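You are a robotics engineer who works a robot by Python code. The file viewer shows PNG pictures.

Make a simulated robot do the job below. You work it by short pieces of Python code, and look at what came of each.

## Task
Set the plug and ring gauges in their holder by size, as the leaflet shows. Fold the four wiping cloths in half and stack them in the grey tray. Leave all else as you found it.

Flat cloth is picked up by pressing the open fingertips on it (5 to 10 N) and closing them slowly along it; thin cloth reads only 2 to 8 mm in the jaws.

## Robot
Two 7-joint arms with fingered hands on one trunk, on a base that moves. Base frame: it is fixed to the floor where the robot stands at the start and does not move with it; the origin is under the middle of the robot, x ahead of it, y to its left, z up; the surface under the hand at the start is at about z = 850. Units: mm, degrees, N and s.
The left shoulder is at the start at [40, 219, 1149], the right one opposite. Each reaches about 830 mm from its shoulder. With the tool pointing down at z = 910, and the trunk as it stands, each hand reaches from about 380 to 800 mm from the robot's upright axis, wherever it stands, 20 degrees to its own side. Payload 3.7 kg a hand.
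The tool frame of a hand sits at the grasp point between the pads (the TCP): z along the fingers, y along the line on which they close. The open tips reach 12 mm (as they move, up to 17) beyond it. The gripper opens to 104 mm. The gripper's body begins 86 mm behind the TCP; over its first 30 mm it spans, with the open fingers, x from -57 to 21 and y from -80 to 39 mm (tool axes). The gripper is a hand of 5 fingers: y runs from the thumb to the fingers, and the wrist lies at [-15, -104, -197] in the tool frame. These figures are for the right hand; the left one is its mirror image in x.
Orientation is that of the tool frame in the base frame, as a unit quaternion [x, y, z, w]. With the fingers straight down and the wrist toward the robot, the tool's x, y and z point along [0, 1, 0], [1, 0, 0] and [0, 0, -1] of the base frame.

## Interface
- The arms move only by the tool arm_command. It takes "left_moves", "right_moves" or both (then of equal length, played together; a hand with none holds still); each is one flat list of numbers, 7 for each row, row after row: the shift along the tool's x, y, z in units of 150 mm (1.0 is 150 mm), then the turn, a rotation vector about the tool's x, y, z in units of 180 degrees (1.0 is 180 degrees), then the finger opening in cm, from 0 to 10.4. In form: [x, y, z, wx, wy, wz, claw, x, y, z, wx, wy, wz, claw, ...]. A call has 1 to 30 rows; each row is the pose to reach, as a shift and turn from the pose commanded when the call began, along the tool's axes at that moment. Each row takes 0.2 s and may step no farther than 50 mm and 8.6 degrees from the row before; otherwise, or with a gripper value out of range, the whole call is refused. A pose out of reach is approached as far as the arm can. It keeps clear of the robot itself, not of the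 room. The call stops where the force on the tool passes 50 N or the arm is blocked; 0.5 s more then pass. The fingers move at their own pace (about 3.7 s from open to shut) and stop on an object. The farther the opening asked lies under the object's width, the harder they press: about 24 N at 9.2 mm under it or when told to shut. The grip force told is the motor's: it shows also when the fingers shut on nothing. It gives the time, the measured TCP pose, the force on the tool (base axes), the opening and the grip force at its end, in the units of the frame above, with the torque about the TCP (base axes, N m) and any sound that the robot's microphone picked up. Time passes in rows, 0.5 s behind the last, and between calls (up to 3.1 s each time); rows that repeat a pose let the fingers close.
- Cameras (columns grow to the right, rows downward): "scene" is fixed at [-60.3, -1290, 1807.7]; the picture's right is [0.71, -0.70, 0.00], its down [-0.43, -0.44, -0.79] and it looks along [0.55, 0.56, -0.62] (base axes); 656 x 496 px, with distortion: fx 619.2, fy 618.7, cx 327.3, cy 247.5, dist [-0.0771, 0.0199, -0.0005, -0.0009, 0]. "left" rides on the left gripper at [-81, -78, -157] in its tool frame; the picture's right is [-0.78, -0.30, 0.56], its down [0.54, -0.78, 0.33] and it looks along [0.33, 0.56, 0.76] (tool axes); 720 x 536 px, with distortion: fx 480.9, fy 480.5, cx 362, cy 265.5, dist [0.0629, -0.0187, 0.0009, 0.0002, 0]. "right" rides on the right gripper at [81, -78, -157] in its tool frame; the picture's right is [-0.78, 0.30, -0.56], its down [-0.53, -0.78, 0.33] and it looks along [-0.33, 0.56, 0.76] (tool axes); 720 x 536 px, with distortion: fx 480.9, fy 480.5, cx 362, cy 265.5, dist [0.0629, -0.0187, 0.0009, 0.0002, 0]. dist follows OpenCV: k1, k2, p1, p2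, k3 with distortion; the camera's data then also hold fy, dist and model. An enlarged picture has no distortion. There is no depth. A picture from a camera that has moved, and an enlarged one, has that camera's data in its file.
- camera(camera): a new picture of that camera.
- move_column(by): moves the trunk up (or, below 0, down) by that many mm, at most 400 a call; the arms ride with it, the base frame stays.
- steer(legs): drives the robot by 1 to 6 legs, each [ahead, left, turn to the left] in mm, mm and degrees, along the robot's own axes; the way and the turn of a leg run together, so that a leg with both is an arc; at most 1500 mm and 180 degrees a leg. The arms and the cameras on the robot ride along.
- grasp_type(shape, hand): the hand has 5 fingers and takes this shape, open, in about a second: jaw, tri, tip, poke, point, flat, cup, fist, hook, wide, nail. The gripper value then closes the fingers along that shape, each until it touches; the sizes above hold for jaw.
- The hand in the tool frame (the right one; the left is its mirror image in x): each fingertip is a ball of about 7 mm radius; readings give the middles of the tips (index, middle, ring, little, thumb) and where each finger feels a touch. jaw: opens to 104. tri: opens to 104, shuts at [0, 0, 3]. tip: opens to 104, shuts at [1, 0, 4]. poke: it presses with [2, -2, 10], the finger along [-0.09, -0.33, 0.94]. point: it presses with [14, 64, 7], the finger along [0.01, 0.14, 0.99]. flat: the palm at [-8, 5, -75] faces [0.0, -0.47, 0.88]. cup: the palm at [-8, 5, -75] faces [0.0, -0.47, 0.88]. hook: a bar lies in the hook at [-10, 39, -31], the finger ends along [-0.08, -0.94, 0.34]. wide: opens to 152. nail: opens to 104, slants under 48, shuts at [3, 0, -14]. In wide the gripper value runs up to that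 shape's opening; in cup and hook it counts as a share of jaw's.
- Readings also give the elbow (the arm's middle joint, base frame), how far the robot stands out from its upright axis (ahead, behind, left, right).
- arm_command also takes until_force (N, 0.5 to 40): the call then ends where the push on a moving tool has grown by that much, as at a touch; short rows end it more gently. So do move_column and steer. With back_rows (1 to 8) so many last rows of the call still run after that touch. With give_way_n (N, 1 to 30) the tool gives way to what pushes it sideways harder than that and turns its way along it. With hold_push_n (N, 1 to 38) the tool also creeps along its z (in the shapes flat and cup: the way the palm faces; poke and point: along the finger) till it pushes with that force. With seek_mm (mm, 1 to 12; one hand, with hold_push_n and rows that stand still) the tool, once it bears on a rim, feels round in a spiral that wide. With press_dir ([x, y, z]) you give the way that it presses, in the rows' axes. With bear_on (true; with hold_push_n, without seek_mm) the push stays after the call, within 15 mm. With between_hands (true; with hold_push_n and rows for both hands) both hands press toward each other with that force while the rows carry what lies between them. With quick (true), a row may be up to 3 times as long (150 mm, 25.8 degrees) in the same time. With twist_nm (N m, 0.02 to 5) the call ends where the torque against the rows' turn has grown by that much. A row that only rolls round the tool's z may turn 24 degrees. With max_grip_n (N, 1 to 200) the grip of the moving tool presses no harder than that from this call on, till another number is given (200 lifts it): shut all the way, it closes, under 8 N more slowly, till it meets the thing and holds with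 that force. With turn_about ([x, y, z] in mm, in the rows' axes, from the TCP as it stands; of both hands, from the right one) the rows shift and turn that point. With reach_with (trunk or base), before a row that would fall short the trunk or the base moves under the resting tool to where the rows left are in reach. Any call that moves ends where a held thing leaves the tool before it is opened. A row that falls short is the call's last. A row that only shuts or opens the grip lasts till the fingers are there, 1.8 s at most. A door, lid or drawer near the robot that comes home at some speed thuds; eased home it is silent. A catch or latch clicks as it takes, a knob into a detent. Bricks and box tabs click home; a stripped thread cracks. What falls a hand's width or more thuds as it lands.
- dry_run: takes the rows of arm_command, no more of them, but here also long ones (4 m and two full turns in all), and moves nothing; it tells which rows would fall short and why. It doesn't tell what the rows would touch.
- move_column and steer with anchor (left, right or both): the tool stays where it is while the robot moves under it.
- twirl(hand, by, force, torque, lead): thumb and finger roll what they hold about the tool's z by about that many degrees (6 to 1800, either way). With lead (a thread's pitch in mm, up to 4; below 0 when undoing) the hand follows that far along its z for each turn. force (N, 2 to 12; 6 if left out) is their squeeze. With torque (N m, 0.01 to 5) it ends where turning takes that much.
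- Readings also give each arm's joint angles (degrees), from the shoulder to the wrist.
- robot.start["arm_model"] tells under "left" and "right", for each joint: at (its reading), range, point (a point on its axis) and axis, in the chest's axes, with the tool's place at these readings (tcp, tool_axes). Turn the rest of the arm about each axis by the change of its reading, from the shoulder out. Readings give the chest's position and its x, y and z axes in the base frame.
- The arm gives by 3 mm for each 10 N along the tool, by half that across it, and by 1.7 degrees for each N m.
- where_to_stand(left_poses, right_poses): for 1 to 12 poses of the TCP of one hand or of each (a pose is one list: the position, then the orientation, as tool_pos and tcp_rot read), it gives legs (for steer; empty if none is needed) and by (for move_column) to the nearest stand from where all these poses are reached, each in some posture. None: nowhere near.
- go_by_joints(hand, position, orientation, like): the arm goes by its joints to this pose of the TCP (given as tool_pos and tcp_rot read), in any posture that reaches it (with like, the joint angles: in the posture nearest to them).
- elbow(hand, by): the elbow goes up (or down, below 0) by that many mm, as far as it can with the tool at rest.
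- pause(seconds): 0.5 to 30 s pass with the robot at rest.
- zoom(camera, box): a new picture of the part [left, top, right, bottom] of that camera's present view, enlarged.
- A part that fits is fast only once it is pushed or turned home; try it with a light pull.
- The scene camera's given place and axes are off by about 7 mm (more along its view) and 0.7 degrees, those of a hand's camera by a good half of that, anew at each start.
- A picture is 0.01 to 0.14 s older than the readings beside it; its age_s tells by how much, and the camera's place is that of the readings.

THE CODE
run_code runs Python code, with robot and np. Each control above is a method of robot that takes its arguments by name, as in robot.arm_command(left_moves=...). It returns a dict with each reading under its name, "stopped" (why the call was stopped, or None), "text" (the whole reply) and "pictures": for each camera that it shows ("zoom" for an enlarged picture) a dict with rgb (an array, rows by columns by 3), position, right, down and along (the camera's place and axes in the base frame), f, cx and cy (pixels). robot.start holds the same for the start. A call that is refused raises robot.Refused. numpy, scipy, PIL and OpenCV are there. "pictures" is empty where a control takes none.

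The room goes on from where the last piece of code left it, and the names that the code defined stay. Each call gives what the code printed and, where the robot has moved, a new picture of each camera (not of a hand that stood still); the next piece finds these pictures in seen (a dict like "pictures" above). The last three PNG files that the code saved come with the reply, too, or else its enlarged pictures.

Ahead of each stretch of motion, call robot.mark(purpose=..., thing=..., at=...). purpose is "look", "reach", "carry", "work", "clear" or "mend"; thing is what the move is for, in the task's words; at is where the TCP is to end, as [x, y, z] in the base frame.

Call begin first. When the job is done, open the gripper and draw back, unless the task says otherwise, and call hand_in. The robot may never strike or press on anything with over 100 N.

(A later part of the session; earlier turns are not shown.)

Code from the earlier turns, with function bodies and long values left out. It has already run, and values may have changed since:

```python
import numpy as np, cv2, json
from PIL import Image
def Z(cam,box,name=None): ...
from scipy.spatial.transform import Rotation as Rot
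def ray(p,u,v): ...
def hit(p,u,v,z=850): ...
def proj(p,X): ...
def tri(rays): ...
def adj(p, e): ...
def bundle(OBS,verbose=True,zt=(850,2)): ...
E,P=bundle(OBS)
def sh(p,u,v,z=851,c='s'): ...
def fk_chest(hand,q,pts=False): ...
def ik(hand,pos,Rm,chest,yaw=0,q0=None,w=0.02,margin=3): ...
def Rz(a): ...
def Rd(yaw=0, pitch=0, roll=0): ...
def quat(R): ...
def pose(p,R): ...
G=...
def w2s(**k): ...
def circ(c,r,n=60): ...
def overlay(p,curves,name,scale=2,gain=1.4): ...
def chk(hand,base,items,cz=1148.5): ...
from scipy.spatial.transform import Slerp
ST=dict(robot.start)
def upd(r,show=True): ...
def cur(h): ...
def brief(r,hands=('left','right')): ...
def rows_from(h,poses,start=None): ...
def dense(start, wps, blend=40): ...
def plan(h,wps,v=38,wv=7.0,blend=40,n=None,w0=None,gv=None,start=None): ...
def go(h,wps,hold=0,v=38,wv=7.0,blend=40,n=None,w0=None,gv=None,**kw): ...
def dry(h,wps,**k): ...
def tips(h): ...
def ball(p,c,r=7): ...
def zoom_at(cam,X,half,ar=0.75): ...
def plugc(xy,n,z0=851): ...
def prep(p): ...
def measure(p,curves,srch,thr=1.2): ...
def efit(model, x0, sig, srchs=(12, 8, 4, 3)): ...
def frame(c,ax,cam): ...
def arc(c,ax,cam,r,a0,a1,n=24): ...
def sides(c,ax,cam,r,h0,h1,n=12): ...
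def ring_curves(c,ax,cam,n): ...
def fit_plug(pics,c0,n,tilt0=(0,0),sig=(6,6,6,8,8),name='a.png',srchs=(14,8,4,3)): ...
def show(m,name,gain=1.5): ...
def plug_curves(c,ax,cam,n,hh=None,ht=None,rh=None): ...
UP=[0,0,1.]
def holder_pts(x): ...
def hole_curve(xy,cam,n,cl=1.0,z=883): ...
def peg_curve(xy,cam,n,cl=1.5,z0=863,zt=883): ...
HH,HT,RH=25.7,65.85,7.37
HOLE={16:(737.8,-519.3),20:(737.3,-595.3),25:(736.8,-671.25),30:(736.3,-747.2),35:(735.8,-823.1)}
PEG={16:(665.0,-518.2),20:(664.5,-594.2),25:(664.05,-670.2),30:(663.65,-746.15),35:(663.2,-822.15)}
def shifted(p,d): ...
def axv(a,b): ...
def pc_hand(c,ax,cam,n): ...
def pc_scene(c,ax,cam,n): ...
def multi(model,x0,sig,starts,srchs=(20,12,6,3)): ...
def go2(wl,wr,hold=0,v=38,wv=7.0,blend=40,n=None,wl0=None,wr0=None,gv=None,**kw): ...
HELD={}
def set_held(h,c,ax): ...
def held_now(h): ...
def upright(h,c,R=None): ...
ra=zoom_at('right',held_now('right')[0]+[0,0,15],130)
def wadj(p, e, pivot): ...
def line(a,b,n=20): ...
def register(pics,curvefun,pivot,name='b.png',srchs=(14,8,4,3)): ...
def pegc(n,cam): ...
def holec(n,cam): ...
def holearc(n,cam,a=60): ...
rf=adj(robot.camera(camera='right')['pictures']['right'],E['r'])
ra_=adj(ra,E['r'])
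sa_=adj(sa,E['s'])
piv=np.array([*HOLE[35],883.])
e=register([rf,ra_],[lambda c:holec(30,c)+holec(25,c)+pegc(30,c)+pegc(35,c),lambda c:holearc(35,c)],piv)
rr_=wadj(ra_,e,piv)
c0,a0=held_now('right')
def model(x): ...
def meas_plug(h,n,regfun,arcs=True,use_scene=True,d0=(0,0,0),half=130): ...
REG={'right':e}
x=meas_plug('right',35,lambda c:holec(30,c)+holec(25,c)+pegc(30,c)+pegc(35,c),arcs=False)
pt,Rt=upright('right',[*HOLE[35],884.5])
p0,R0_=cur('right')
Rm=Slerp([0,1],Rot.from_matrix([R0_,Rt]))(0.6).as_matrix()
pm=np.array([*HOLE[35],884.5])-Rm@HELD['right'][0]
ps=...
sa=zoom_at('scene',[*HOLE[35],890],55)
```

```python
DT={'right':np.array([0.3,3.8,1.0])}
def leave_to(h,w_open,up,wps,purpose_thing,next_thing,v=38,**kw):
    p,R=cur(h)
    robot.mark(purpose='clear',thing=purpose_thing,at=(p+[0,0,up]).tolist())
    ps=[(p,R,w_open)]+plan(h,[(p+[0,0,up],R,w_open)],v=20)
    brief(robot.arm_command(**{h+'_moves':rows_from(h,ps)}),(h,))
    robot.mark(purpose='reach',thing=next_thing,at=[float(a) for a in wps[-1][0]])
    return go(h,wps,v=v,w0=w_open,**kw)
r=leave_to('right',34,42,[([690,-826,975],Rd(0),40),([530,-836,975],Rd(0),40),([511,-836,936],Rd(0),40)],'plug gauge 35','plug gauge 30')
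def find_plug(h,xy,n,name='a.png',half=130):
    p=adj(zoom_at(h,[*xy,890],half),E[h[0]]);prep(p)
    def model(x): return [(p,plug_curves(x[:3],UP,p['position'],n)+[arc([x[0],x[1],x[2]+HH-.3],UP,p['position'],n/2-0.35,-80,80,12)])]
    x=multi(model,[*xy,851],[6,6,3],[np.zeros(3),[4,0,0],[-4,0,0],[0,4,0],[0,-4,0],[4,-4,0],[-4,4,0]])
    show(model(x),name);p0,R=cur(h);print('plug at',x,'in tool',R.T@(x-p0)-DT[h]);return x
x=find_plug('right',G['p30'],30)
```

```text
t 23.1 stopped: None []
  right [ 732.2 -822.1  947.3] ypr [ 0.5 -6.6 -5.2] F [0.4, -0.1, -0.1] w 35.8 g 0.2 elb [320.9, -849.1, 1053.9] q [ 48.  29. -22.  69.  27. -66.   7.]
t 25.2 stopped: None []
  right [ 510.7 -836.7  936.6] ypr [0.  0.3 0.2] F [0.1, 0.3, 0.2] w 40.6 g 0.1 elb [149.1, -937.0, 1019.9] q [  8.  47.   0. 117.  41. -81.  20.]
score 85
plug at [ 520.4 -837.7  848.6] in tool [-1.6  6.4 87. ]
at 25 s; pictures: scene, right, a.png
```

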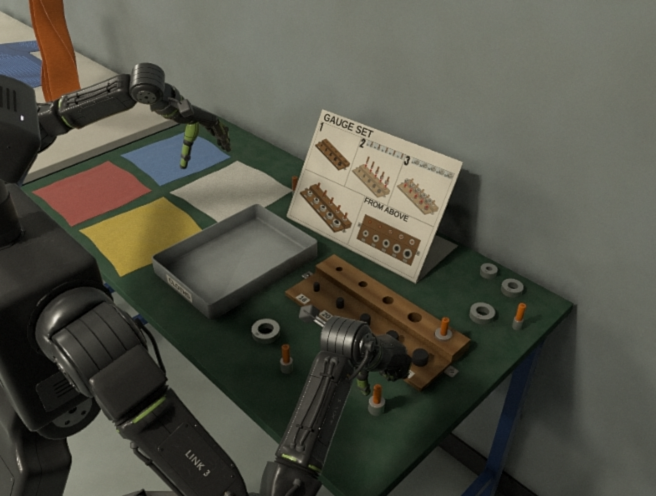

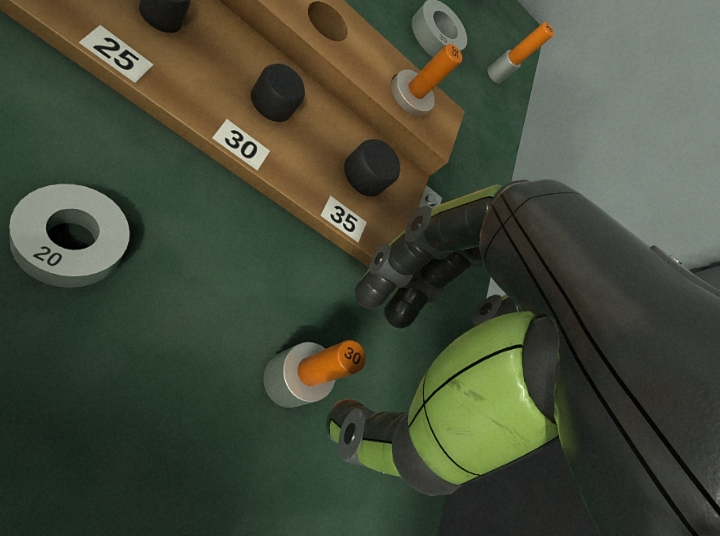

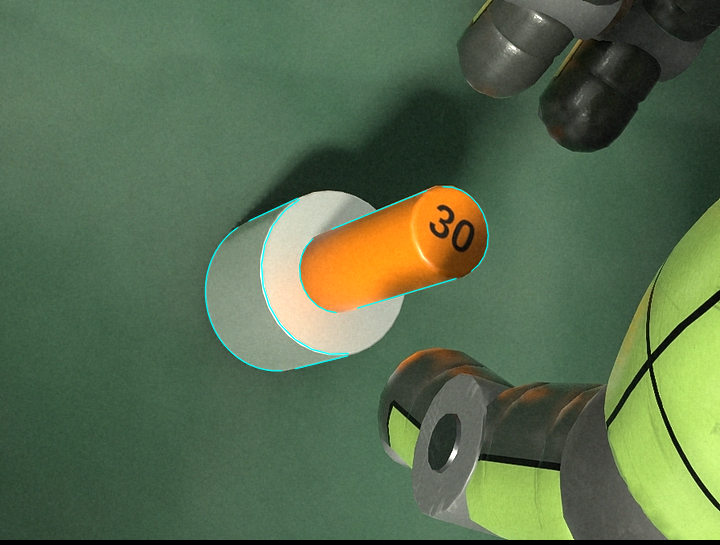

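```python
def grip_plug(h,x,R=None,force=9,hz=48,ofs=(0.3,1.0)):
    R=Rd(0) if R is None else R
    sx=1 if h=='right' else -1
    t=np.array(x[:3])+[0,0,hz]-R@np.array([DT[h][0]+sx*ofs[0],DT[h][1]+ofs[1],0])
    ps=plan(h,[(t+[0,0,20],R,32),(t,R,27)],v=15,w0=ST[h+'_width'])
    ps+=[(t,R,0)]*2
    r=brief(robot.arm_command(**{h+'_moves':rows_from(h,ps)},max_grip_n=force),(h,))
    print(t,ST[h+'_fingertips'],r.get(h+'_touch'))
    set_held(h,x[:3],UP);return r
r=grip_plug('right',x)
```

```text
t 28.9 stopped: None []
  right [ 516.1 -838.   896.7] ypr [ 0.2 -0.2  0.1] F [-1.1, 0.2, 0.9] w 8.1 g 6.8 elb [139.0, -926.9, 1006.9] q [  5.  45.  -1. 113.  38. -74.  18.]
[ 515.6 -838.3  896.6] [[8.9, 9.6, 4.1], [-8.7, 8.1, 3.5], [-24.8, -6.1, -64.4], [-36.9, -5.5, -69.9], [0.1, -12.7, 3.3]] [[6.1, 5.8, 4.1], [-6.0, 5.2, 3.2], None, None, [-0.2, -6.9, 1.6]]
at 29 s; pictures: scene, right
```

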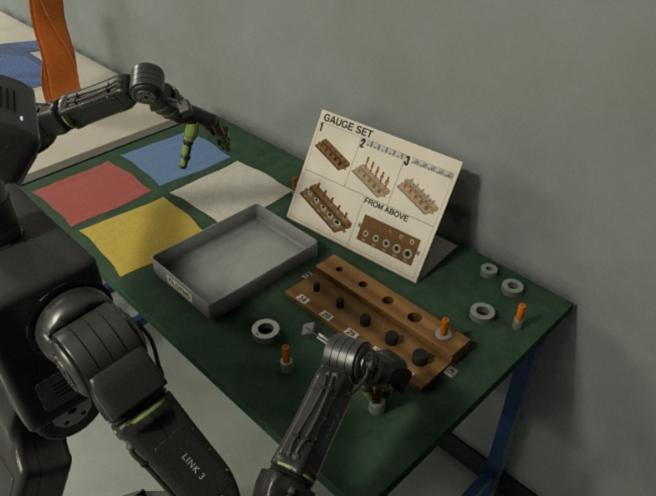

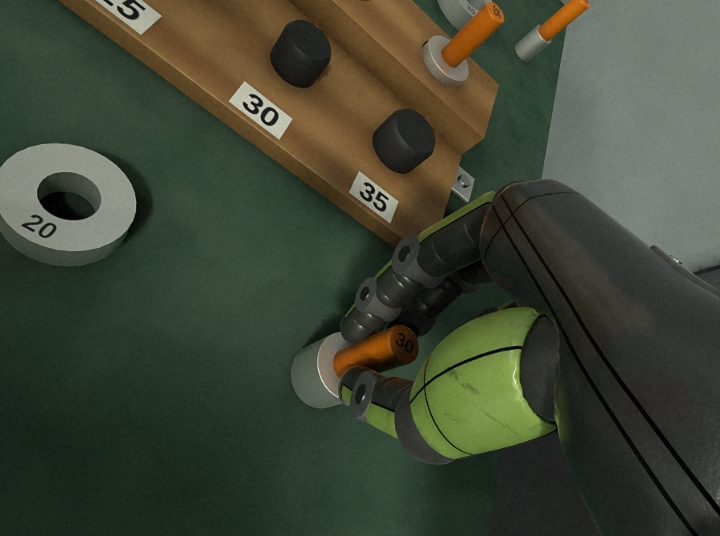

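```python
def carry_plug(h,n,off,zh=891,R=None,via=(),lift=70,v=30):
    p,Rc=cur(h);R=Rc if R is None else R
    pt,Rt=upright(h,np.array([*HOLE[n],zh])+off,R)
    robot.mark(purpose='carry',thing='plug gauge %d'%n,at=(pt-[0,0,zh-863]).tolist())
    r=go(h,[(p+[0,0,lift],Rc,0)]+list(via)+[(pt+[0,0,32],Rt,0),(pt,Rt,0)],v=v,blend=30)
    print(ST[h+'_fingertips'],r.get(h+'_touch'))
carry_plug('right',30,[5,-2,-2])
x=meas_plug('right',30,lambda c:holec(25,c)+holec(20,c)+pegc(25,c)+pegc(30,c),d0=REG['right'][:3])
```

```text
t 31.9 stopped: None []
  right [ 737.5 -749.2  935.5] ypr [0.2 0.  0. ] F [-0.1, 0.1, -1.3] w 7.3 g 9.1 elb [349.1, -811.0, 1062.9] q [ 53.  21. -25.  63.  27. -71.  12.]
[[7.9, 8.7, 4.5], [-8.7, 8.1, 3.5], [-25.1, -3.8, -64.4], [-36.9, -5.5, -69.9], [0.1, -12.7, 3.3]] [[4.8, 5.1, 4.4], [-5.8, 5.1, 3.3], None, None, [0.5, -8.1, 2.8]]
  fit n 114 inl 101 med 0.37
  reg [0.4, -0.72, 0.98, -0.67, -0.16, -0.01]
score 116
plug [ 736.7 -750.2  889.8    1.2    3.1] offset [0.39, -3.03] expected [ 736.4 -748.   889.4]
at 32 s; pictures: scene, right, b.png, a.png
```

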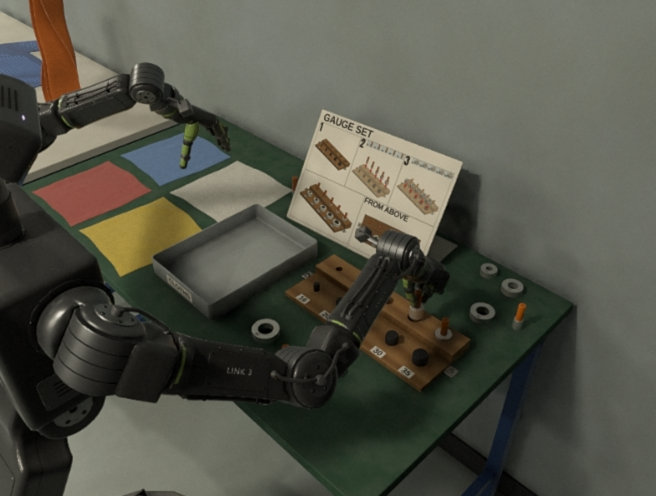

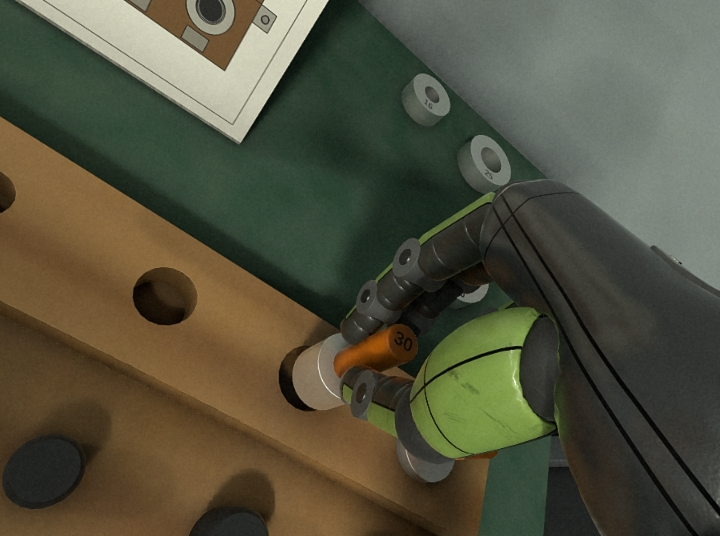

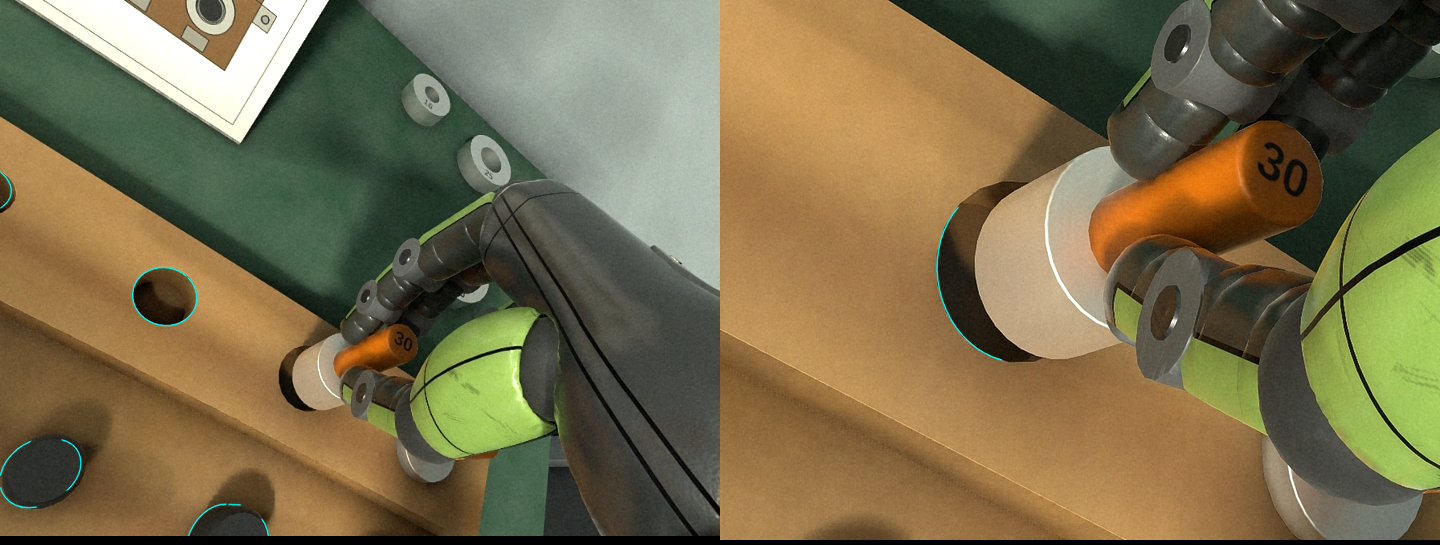

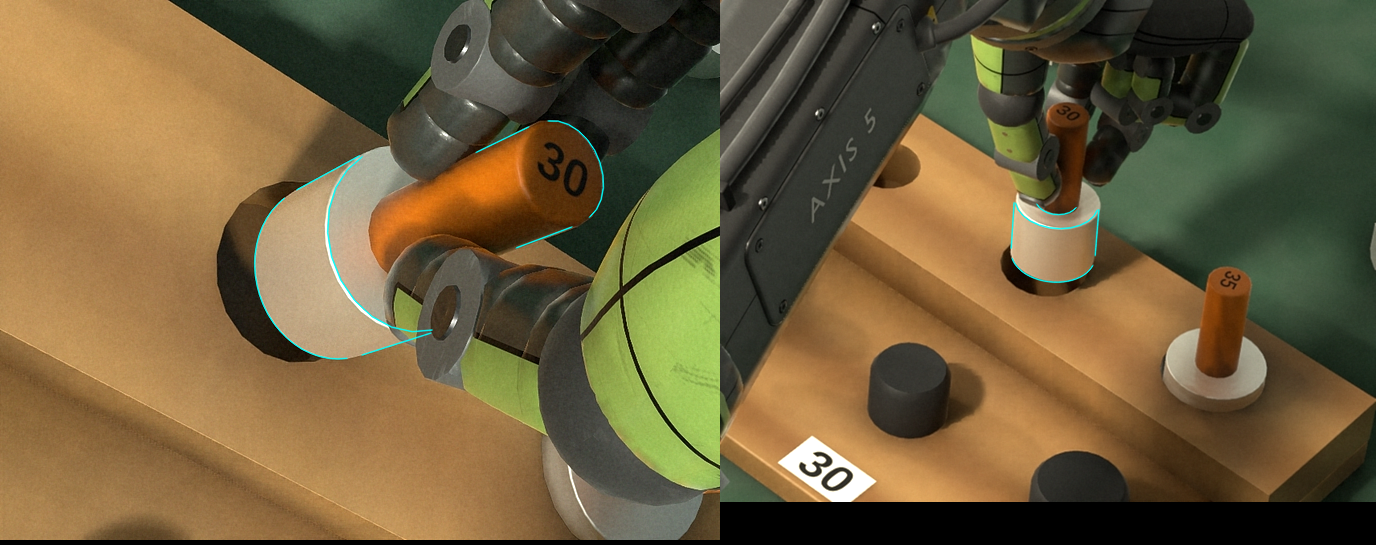

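```python
def register(pics,curvefun,pivot,name='b.png',srchs=(14,8,4,3),rs=0.15):
    for p in pics: prep(p)
    def model(x):
        out=[]
        for p,f in zip(pics,curvefun):
            q=wadj(p,x,pivot);out.append((q,f(q['position'])))
        return out
    e=efit(model,np.zeros(6),[4,4,4,rs,rs,rs],srchs);show(model(e),name);print('  reg',np.round(e,2).tolist());return e
REG['right'][3:]=0
x=meas_plug('right',30,lambda c:holec(25,c)+holec(20,c))
print(REG)
```

```text
fit n 69 inl 69 med 0.16
  reg [-0.27, 0.11, 0.47, -0.02, 0.02, 0.14]
score 118
plug [ 736.5 -750.1  890.2    2.5    1.3] offset [0.18, -2.93] expected [ 736.7 -750.2  889.8]
{'right': array([-5. ,  0.4,  3.5, -0. ,  0. ,  0.1])}
at 32 s; pictures: b.png, a.png
```

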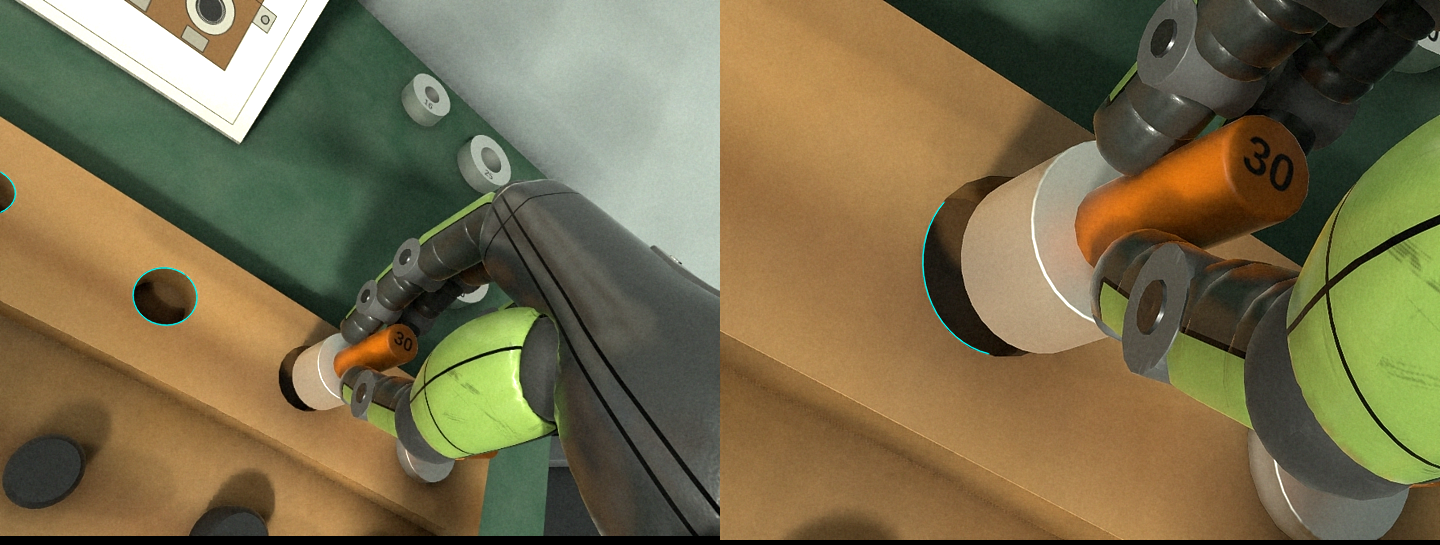

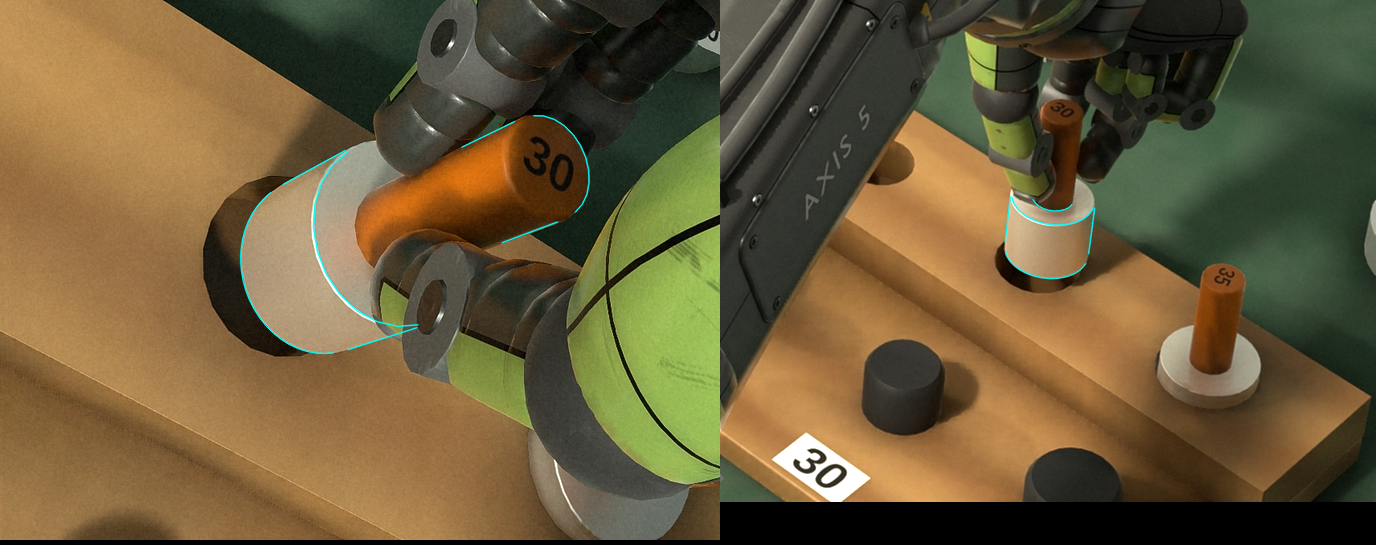

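```python
def insert(h,xy,ztop,depths=(2,4.5,7.5,11,15,19,23,25),frac=0.7,force=5,zpre=1.5):
    p0,R0_=cur(h)
    _,Rt=upright(h,[*xy,ztop])
    sl=Slerp([0,1],Rot.from_matrix([R0_,Rt]));Rm=sl(frac).as_matrix()
    pm=np.array([*xy,ztop+zpre])-Rm@HELD[h][0]
    pa=pm.copy();pa[2]=(p0[2]+pm[2])/2+0.5
    ps=[((p0+pa)/2,sl(frac/2).as_matrix(),0),(pa,Rm,0),(pm,Rm,0)]+[(pm+[0,0,-d],Rm,0) for d in depths]
    r=brief(robot.arm_command(**{h+'_moves':rows_from(h,ps)},until_force=force),(h,))
    print('foot',held_now(h)[0],ST[h+'_fingertips'],r.get(h+'_touch'))
    return zoom_at('scene',[*xy,ztop+5],55)
sa=insert('right',HOLE[30],883)
```

```text
t 34.5 stopped: None []
  right [ 736.3 -747.2  907.5] ypr [ 0.1 -1.9  0.9] F [-0.2, -1.3, 2.7] w 8.1 g 8.7 elb [338.0, -810.0, 1048.0] q [ 49.  21. -25.  63.  27. -66.  12.]
foot [ 736.7 -747.4  862.2] [[9.2, 7.7, 4.4], [-8.2, 9.8, 2.6], [-25.1, -3.8, -64.4], [-36.9, -5.5, -69.9], [-1.0, -13.5, 2.2]] [[5.8, 4.9, 3.9], [-5.2, 5.7, 3.5], None, None, [-1.0, -6.9, 3.4]]
at 35 s; pictures: scene, right, 094_zoom.png
```

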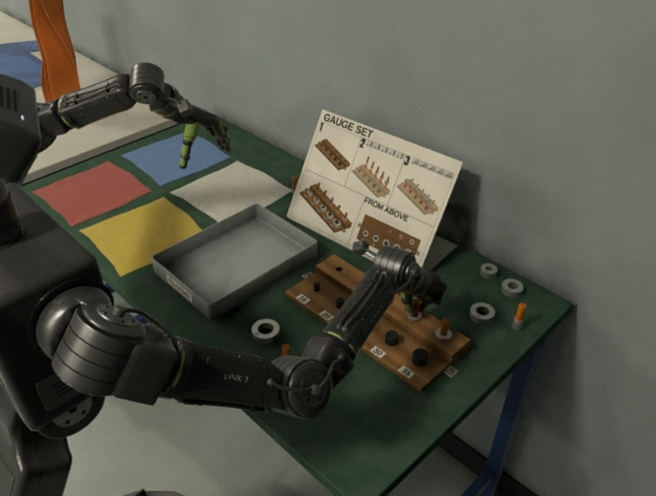

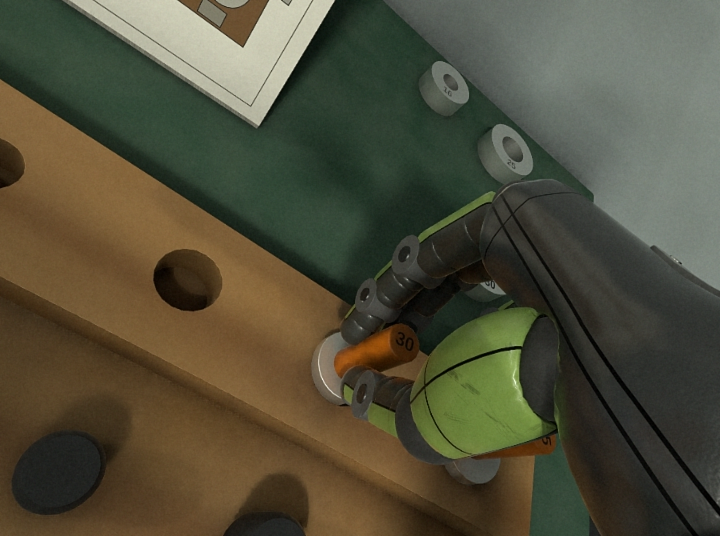

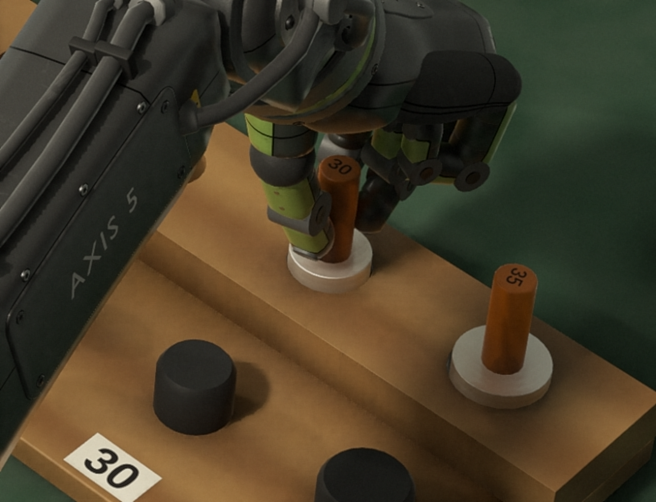

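```python
wps=[([690,-730,972],Rd(0),40),([480,-650,972],Rd(0),40),([463,-643,936],Rd(0),40)]
dry('right',wps+[([463,-643,896],Rd(0),40)])
r=leave_to('right',34,40,wps,'plug gauge 30','plug gauge 25')
x=find_plug('right',np.array(G['p25'])+[4,-2],25)
```

```text
12 every row is in reach
right fingertips at the last pose, as now bent (base frame): [[471.0, -633.0, 890.0], [473.0, -650.0, 891.0], [459.0, -668.0, 959.0], [457.0, -680.0, 964.0], [450.0, -643.0, 891.0]]
t 37.3 stopped: None []
  right [ 737.1 -746.3  945.1] ypr [ 0.1 -1.7  1.1] F [0.0, -0.1, -0.1] w 35.8 g 0.1 elb [345.0, -813.1, 1059.9] q [ 52.  22. -24.  66.  28. -71.  12.]
t 40.0 stopped: None []
  right [ 462.2 -642.5  935.6] ypr [-0.1 -0.4 -0.2] F [0.2, 0.0, 0.2] w 39.8 g 0.1 elb [205.1, -846.2, 965.0] q [  18.   28.  -30.  134.   13. -102.   41.]
score 79
plug at [ 468.  -642.1  847.8] in tool [ 0.5  1.4 86.8]
at 40 s; pictures: scene, right, a.png
```

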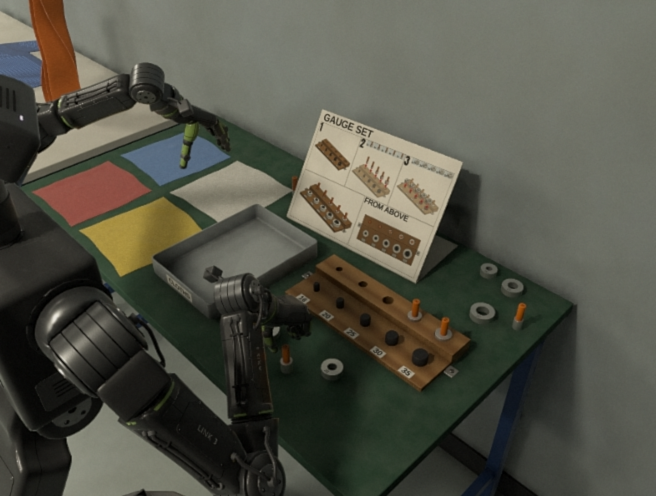

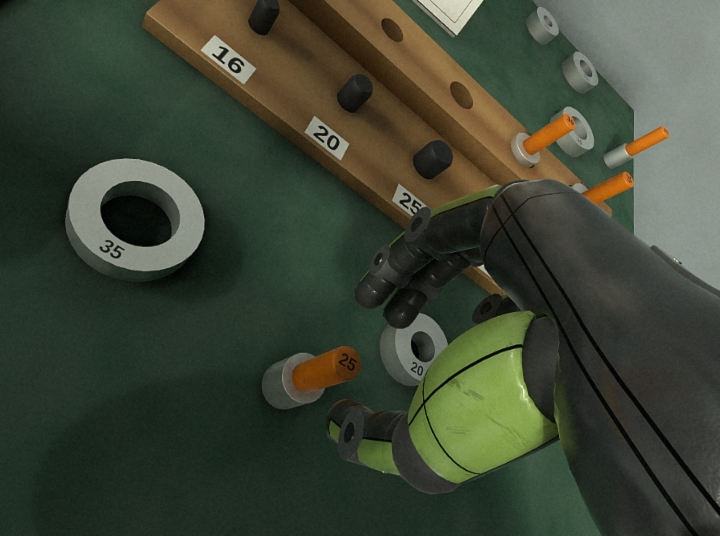

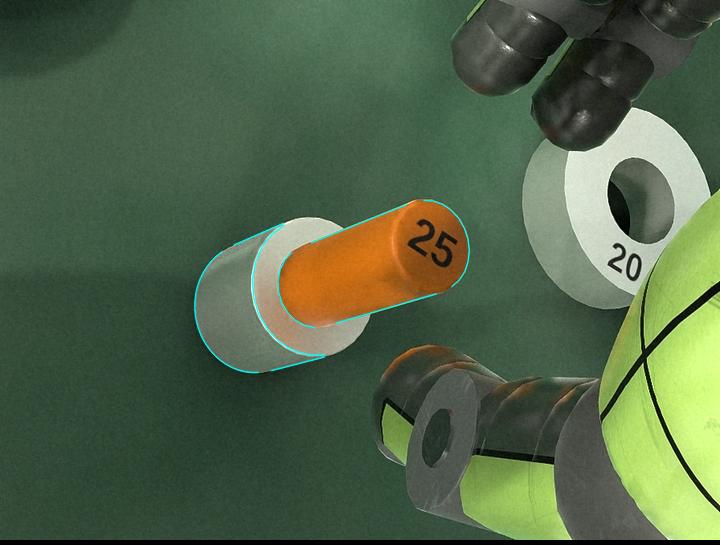

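```python
r=grip_plug('right',x,ofs=(0.3,0.3))
assert sum(t is not None for t in r['right_touch'])>=3
carry_plug('right',25,[5,0,-3])
x=meas_plug('right',25,lambda c:holec(16,c)+holec(20,c),d0=REG['right'][:3])
```

```text
t 43.2 stopped: None []
  right [ 463.6 -643.   895.4] ypr [0.  0.1 0.1] F [-0.5, 0.1, -0.1] w 5.6 g 7.7 elb [183.2, -854.1, 962.2] q [ 14.  30. -32. 130.  11. -94.  42.]
[ 463.9 -642.7  895.8] [[7.9, 9.7, 5.4], [-8.9, 9.3, 4.0], [-24.4, -6.7, -62.0], [-35.5, -9.1, -67.0], [0.4, -12.7, 2.8]] [[4.3, 5.0, 3.9], [-5.5, 6.4, 4.1], None, None, [1.3, -7.3, 3.5]]
t 47.0 stopped: None []
  right [ 737.7 -672.8  934.8] ypr [0.2 0.3 0.3] F [0.1, -0.2, -1.4] w 5.0 g 9.0 elb [359.1, -771.8, 1058.0] q [ 53.  14. -28.  64.  21. -73.  19.]
[[9.5, 8.2, 5.2], [-8.9, 8.5, 3.4], [-24.9, -4.0, -65.0], [-37.1, -6.4, -70.7], [0.4, -12.7, 2.8]] [[6.3, 5.6, 3.3], [-5.4, 5.2, 4.7], None, None, [0.4, -7.0, 2.3]]
  fit n 68 inl 68 med 0.20
  reg [0.1, 0.27, 0.21, 0.03, 0.0, 0.04]
score 116
plug [ 736.2 -671.8  890.9    2.8   -0.1] offset [-0.59, -0.5] expected [ 736.9 -671.3  890.7]
at 47 s; pictures: scene, right, b.png, a.png
```

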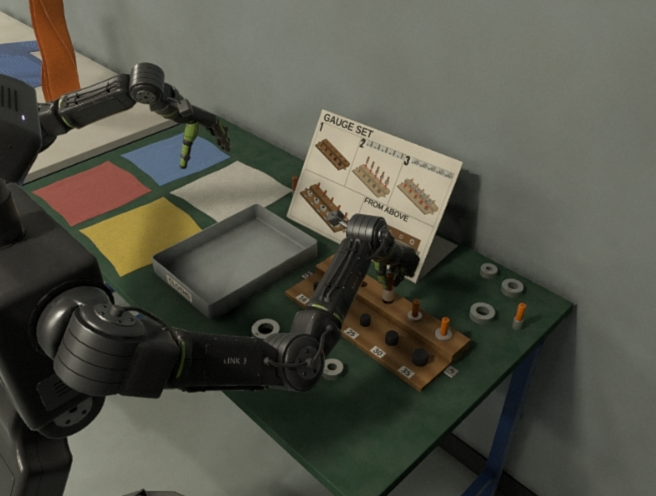

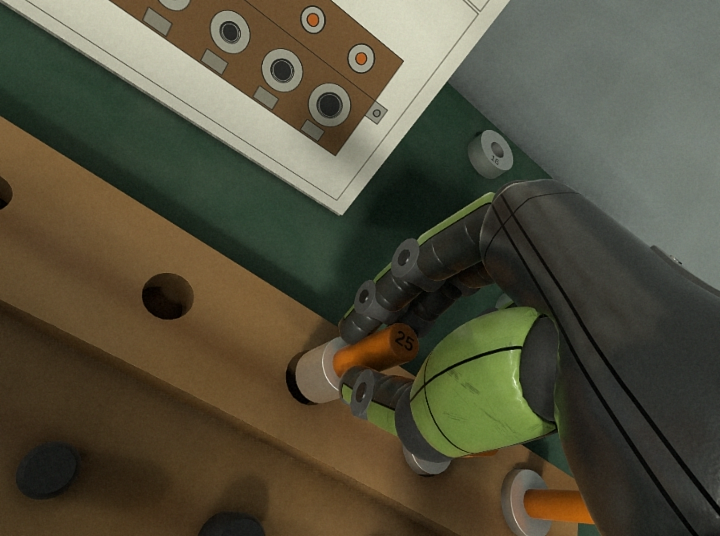

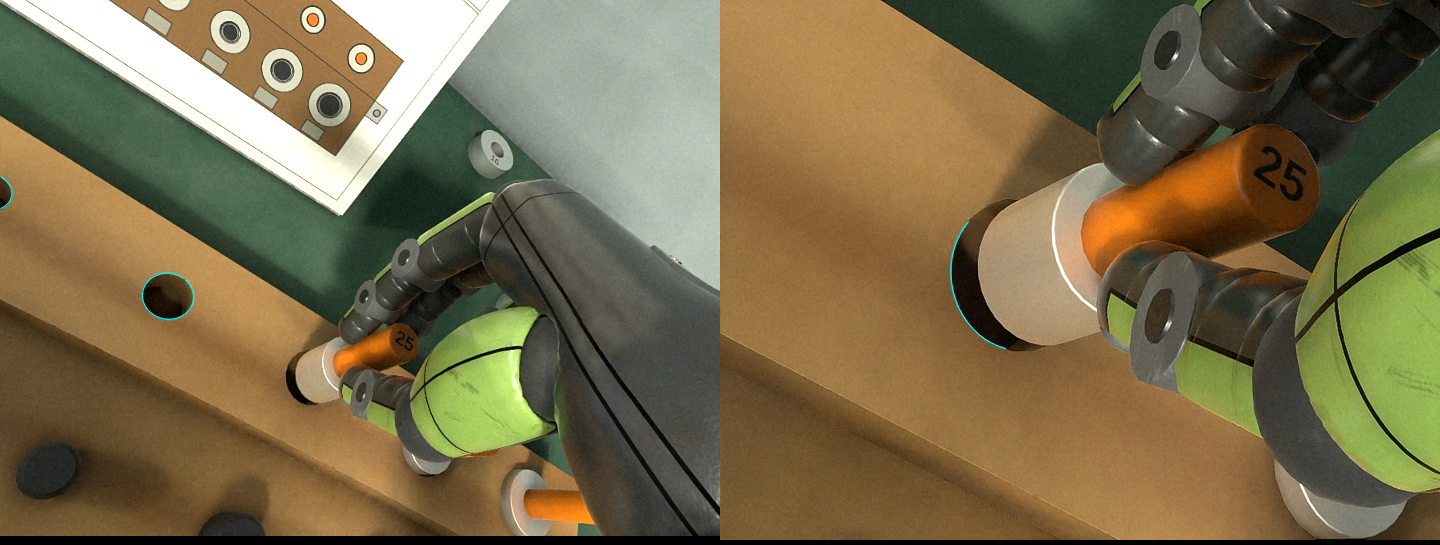

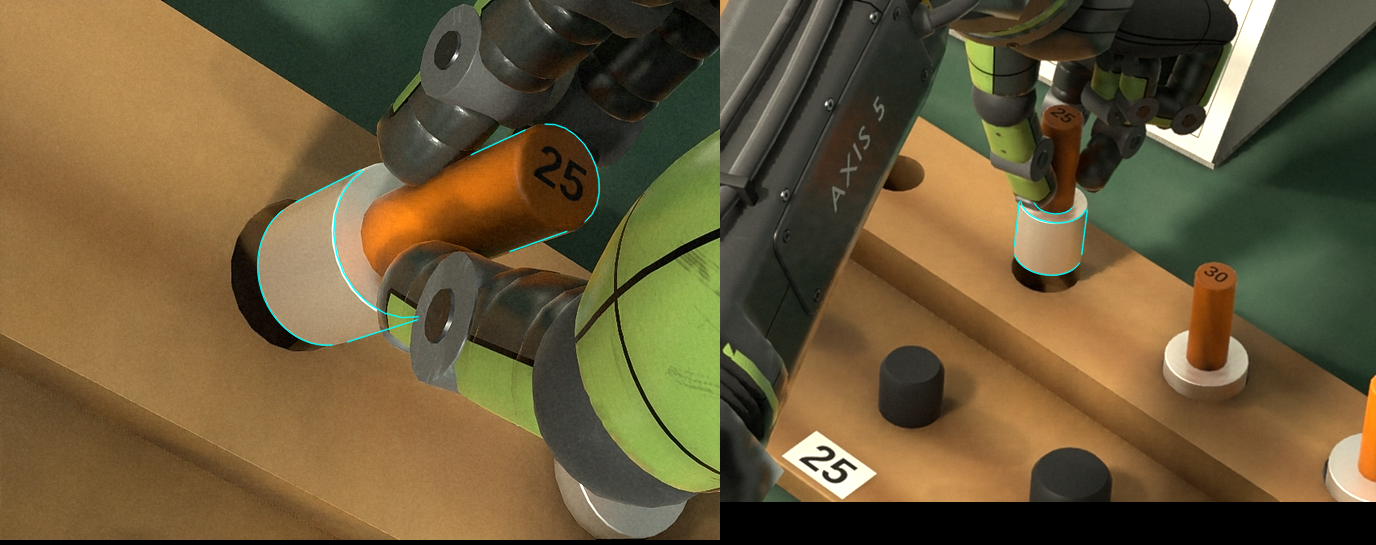

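```python
sa=insert('right',HOLE[25],883)
zt=Z('scene',[0,200,200,496])
```

```text
t 49.5 stopped: None []
  right [ 736.8 -671.9  906.6] ypr [ 0.2 -1.7  0.1] F [-0.3, 0.1, 3.9] w 5.3 g 8.9 elb [348.0, -771.9, 1043.1] q [ 50.  14. -29.  64.  19. -68.  20.]
foot [ 736.9 -671.   862.7] [[10.6, 6.7, 4.0], [-8.9, 8.5, 3.4], [-24.9, -4.0, -65.0], [-37.1, -6.4, -70.7], [0.4, -12.7, 2.8]] [[5.9, 5.4, 3.6], [-5.7, 5.6, 3.9], None, None, [0.0, -6.6, 3.1]]
at 50 s; pictures: scene, right, 112_zoom.png, 113_zoom.png
```

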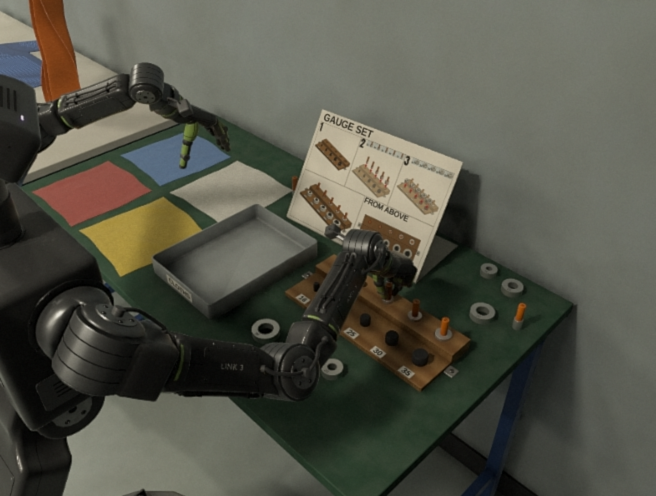

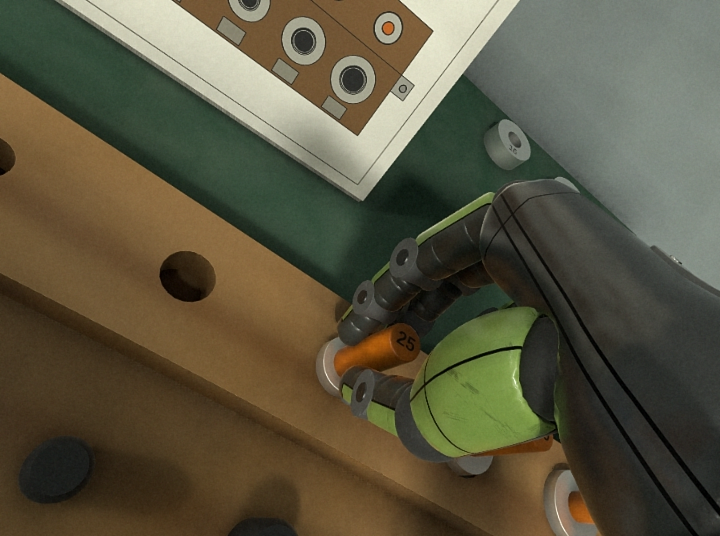

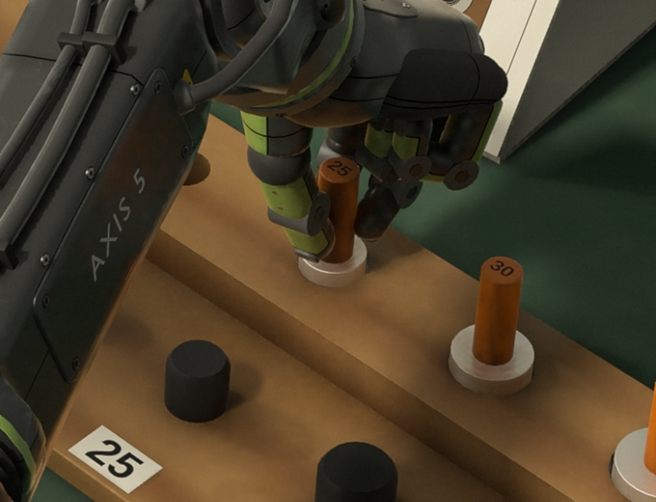

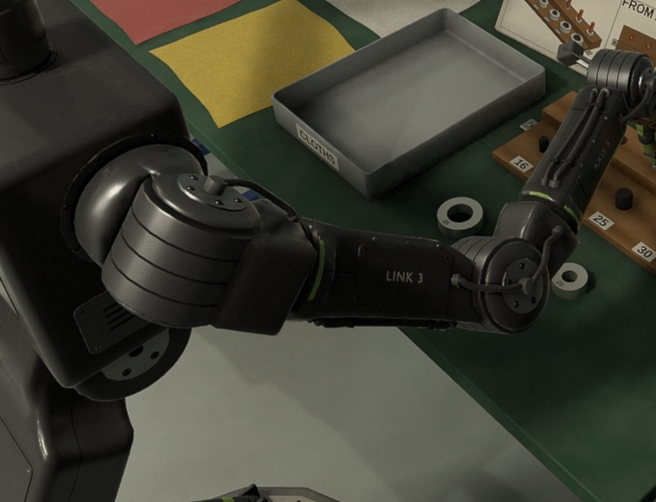

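```python
def hit_y(p,u,v,y):
    o,d=ray(p,u,v);return o+d*(y-o[1])/d[1]
zta=adj(zt,E['s'])
for n,(u,v) in dict(chest_top=(178,98),disc_front=(190,330),disc_c=(135,355),knee=(133,435),knee_low=(122,500),knee_top=(126,400),boxlow=(65,385)).items():
    print(n,[hit_y(zta,u,v,y).round(0).tolist() for y in(-620,-560,-486,-420)])
zt2=Z('scene',[0,370,170,496]);Image.fromarray(np.clip(zt2['rgb']*2.5,0,255).astype(np.uint8)).save('a.png')
zt3=Z('scene',[0,60,240,300]);Image.fromarray(np.clip(zt3['rgb']*2.,0,255).astype(np.uint8)).save('b.png')
print(ST['stands out'])
```

```text
chest_top [[164.0, -620.0, 1297.0], [185.0, -560.0, 1251.0], [210.0, -486.0, 1195.0], [232.0, -420.0, 1145.0]]
disc_front [[113.0, -620.0, 1049.0], [129.0, -560.0, 981.0], [148.0, -486.0, 898.0], [166.0, -420.0, 824.0]]
disc_c [[62.0, -620.0, 1060.0], [73.0, -560.0, 993.0], [87.0, -486.0, 911.0], [99.0, -420.0, 837.0]]
knee [[34.0, -620.0, 966.0], [42.0, -560.0, 891.0], [53.0, -486.0, 798.0], [63.0, -420.0, 716.0]]
knee_low [[2.0, -620.0, 892.0], [8.0, -560.0, 810.0], [15.0, -486.0, 709.0], [22.0, -420.0, 620.0]]
knee_top [[40.0, -620.0, 1014.0], [50.0, -560.0, 943.0], [61.0, -486.0, 856.0], [71.0, -420.0, 778.0]]
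boxlow [[2.0, -620.0, 1074.0], [8.0, -560.0, 1009.0], [16.0, -486.0, 928.0], [22.0, -420.0, 856.0]]
[730.0, 290.0, 540.0, 360.0]
at 50 s; pictures: a.png, b.png
```

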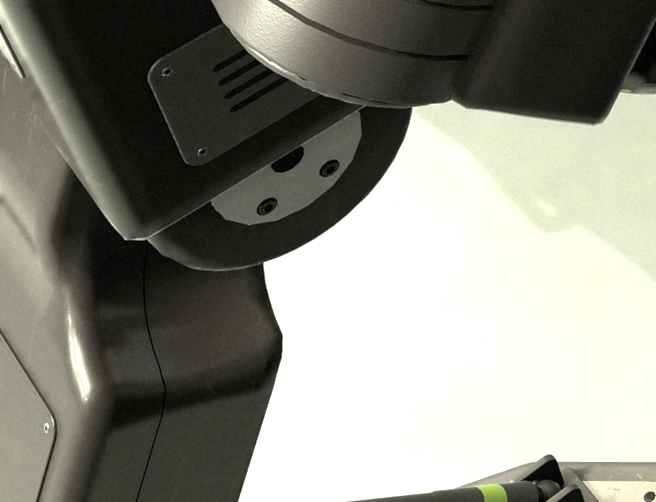

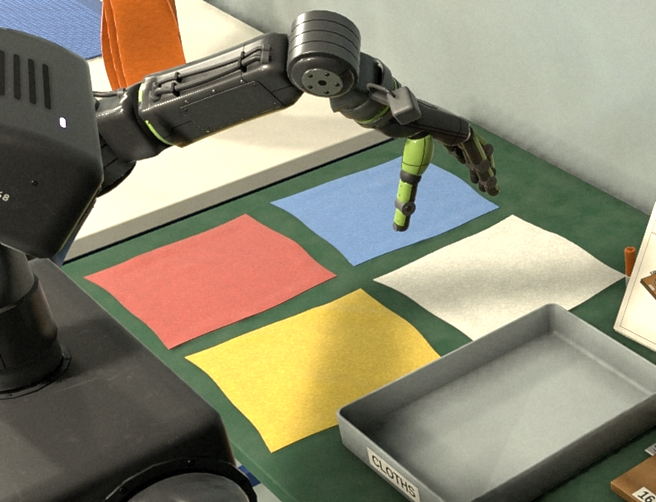

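```python
QR=np.array([45,30,-21,72,28,-65,8.]);QL=np.array([70,30,-20,80,30,-80,10.])
def reach(hand,base,p,R,cz=1230,q0=None):
    ch=np.array([base[0]+4,base[1],cz])
    q,e=ik(hand,p,R,ch,base[2],q0=(QR if hand=='right' else QL) if q0 is None else q0)
    return q,e,Rz(base[2])@fk_chest(hand,q,True)[2][3]+ch
def table(base,items,cz=1230):
    print(base,cz)
    for hand,n,p,R in items:
        q,e,el=reach(hand,base,p,R,cz);print('  ',hand,n,'err %.1f'%e,q.round(0),el.round(0))
plugsB=[('right','p20',[*G['p20'],896],Rd(0)),('right','h20',[*HOLE[20],908],Rd(15)),('left','p16',[*G['p16'],896],Rd(0)),('left','h16',[*HOLE[16],908],Rd(-15))]
ringsB=[('right','r30',[*G['r30'],858],Rd(20)),('right','r25',[*G['r25'],858],Rd(10)),('right','r16',[*G['r16'],858],Rd(20))]+[('right','g%d'%n,[*PEG[n],z],Rd(50)) for n in(30,25,16) for z in(872,)]
table((235,-550,0),plugsB)
table((250,-560,15),ringsB+plugsB[:2])
table((250,-560,20),ringsB)
```

```text
(235, -550, 0) 1230
   right p20 err 0.0 [ 48.  28. -20.  57.  34. -63.  -0.] [ 502. -910. 1058.]
   right h20 err 0.0 [ 32.  12. -38. 104.  14. -88.  28.] [ 455. -823.  974.]
   left p16 err 0.0 [ 51.  28. -21.  53.  35. -62.  -2.] [ 509. -187. 1065.]
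   left h16 err 0.0 [ 36.  13. -44. 103.  15. -87.  33.] [ 471. -271.  985.]
(250, -560, 15) 1230
   right r30 err 0.0 [ 19.  45.  -8.  83.  48. -62.  -4.] [ 495. -949. 1024.]
   right r25 err 0.0 [ 49.  32. -16.  42.  39. -54. -11.] [ 600. -862. 1068.]
   right r16 err 0.0 [ 55.  25. -17.  34.  41. -53. -20.] [ 621. -819. 1081.]
   right g30 err 0.0 [ 10.  83. -43. 125.  55. -32.  15.] [  451. -1056.  1184.]
   right g25 err 0.0 [  2.  54. -22. 127.  46. -61.   8.] [ 438. -997. 1042.]
   right g16 err 0.0 [ 20.  27. -40. 119.  26. -78.  16.] [ 493. -856.  966.]
   right p20 err 0.0 [ 23.  46.  -3.  80.  39. -67.  10.] [ 506. -954. 1037.]
   right h20 err 0.0 [ 20.  24. -27. 120.  12. -93.  35.] [ 492. -846.  962.]
(250, -560, 20) 1230
   right r30 err 0.0 [ 10.  47.   2.  87.  49. -62.  -4.] [ 496. -949. 1021.]
   right r25 err 0.0 [ 41.  39. -12.  50.  42. -56.  -7.] [ 599. -874. 1057.]
   right r16 err 0.0 [ 47.  32. -15.  45.  43. -56. -16.] [ 621. -834. 1063.]
   right g30 err 0.0 [-23.  35.  20. 128.  56. -74. -22.] [ 352. -956.  989.]
   right g25 err 0.0 [-12.  52.  -7. 130.  45. -63.   6.] [ 430. -990. 1033.]
   right g16 err 0.0 [ 16.  31. -36. 123.  26. -78.  19.] [ 504. -863.  969.]
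at 50 s; pictures: none, as the robot has not moved
```

```python
p,R=cur('right')
robot.mark(purpose='clear',thing='plug gauge 25',at=(p+[0,0,42]).tolist())
brief(robot.arm_command(right_moves=rows_from('right',[(p,R,34)]+plan('right',[(p+[0,0,42],R,34)],v=20))),('right',))
robot.mark(purpose='reach',thing='plug gauges 20 and 16',at=[896,-910,936])
brief(robot.grasp_type(shape='tri',hand='left'),('left',))
p,R=cur('right')
r=go2([([680,-95,985],Rd(0),40)],[(p+[-3,-20,30],Rd(0),40),([712,-845,980],Rd(0),40)],v=32)
bx,by,bh=r['robot x, y, heading'];print(bx,by,bh)
r=brief(robot.steer(legs=[[235-bx,-550-by,0]]));print(r['robot x, y, heading'],r['text'][:200])
```

```text
t 53.3 stopped: None []
  right [ 737.1 -672.8  945.9] ypr [ 0.2 -1.5  0.1] F [0.1, 0.1, 0.3] w 33.3 g 0.0 elb [357.0, -775.2, 1056.1] q [ 53.  15. -28.  67.  20. -74.  20.]
t 54.2 stopped: None []
  left [ 598.6 -228.  1131.3] ypr [ 0.2  0.1 -0.1] F [-0.1, 0.1, 0.1] w 102.2 g 0.0 elb [299.9, -18.0, 1223.1] q [ 86.  54. -65. 104.  65. -86.  46.]
t 56.5 stopped: None []
  left [680.  -95.4 985.4] ypr [0.  0.2 0.2] F [0.2, -0.1, 0.6] w 39.8 g 0.0 elb [287.0, -15.0, 1169.9] q [ 70.  55. -66.  75.  65. -59.  20.]
  right [ 710.9 -845.4  979.6] ypr [-0.3 -0.2  0.2] F [-0.5, -0.2, -0.1] w 38.4 g 0.2 elb [326.7, -863.0, 1074.1] q [ 52.  31. -18.  68.  35. -77.   3.]
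58.0 -485.6 -0.1
t 58.8 stopped: None []
  left [ 858.2 -158.4  985.1] ypr [-0.  -0.1  0.1] F [0.0, -0.2, 0.8] w 39.8 g 0.0 elb [463.1, -79.1, 1170.1] q [ 70.  55. -66.  75.  66. -58.  20.]
  right [ 891.3 -908.4  979.8] ypr [-0.2 -0.2  0.1] F [0.3, -0.1, 0.3] w 38.4 g 0.1 elb [507.0, -925.9, 1073.9] q [ 52.  31. -18.  68.  35. -77.   3.]
[239.4, -544.1, 0.2] time: 58.8
left_tool_pos: [858.2, -158.4, 985.1]
left_tcp_rot: [0.707, 0.707, 0.001, 0.0]
left_ft_force: [0.0, -0.2, 0.8]
left_moment: [0.05, 0.06, 0.03]
left_width: 39.8
left_grasp_force: 0.0
left_sh
at 59 s; pictures: scene, right, left
```

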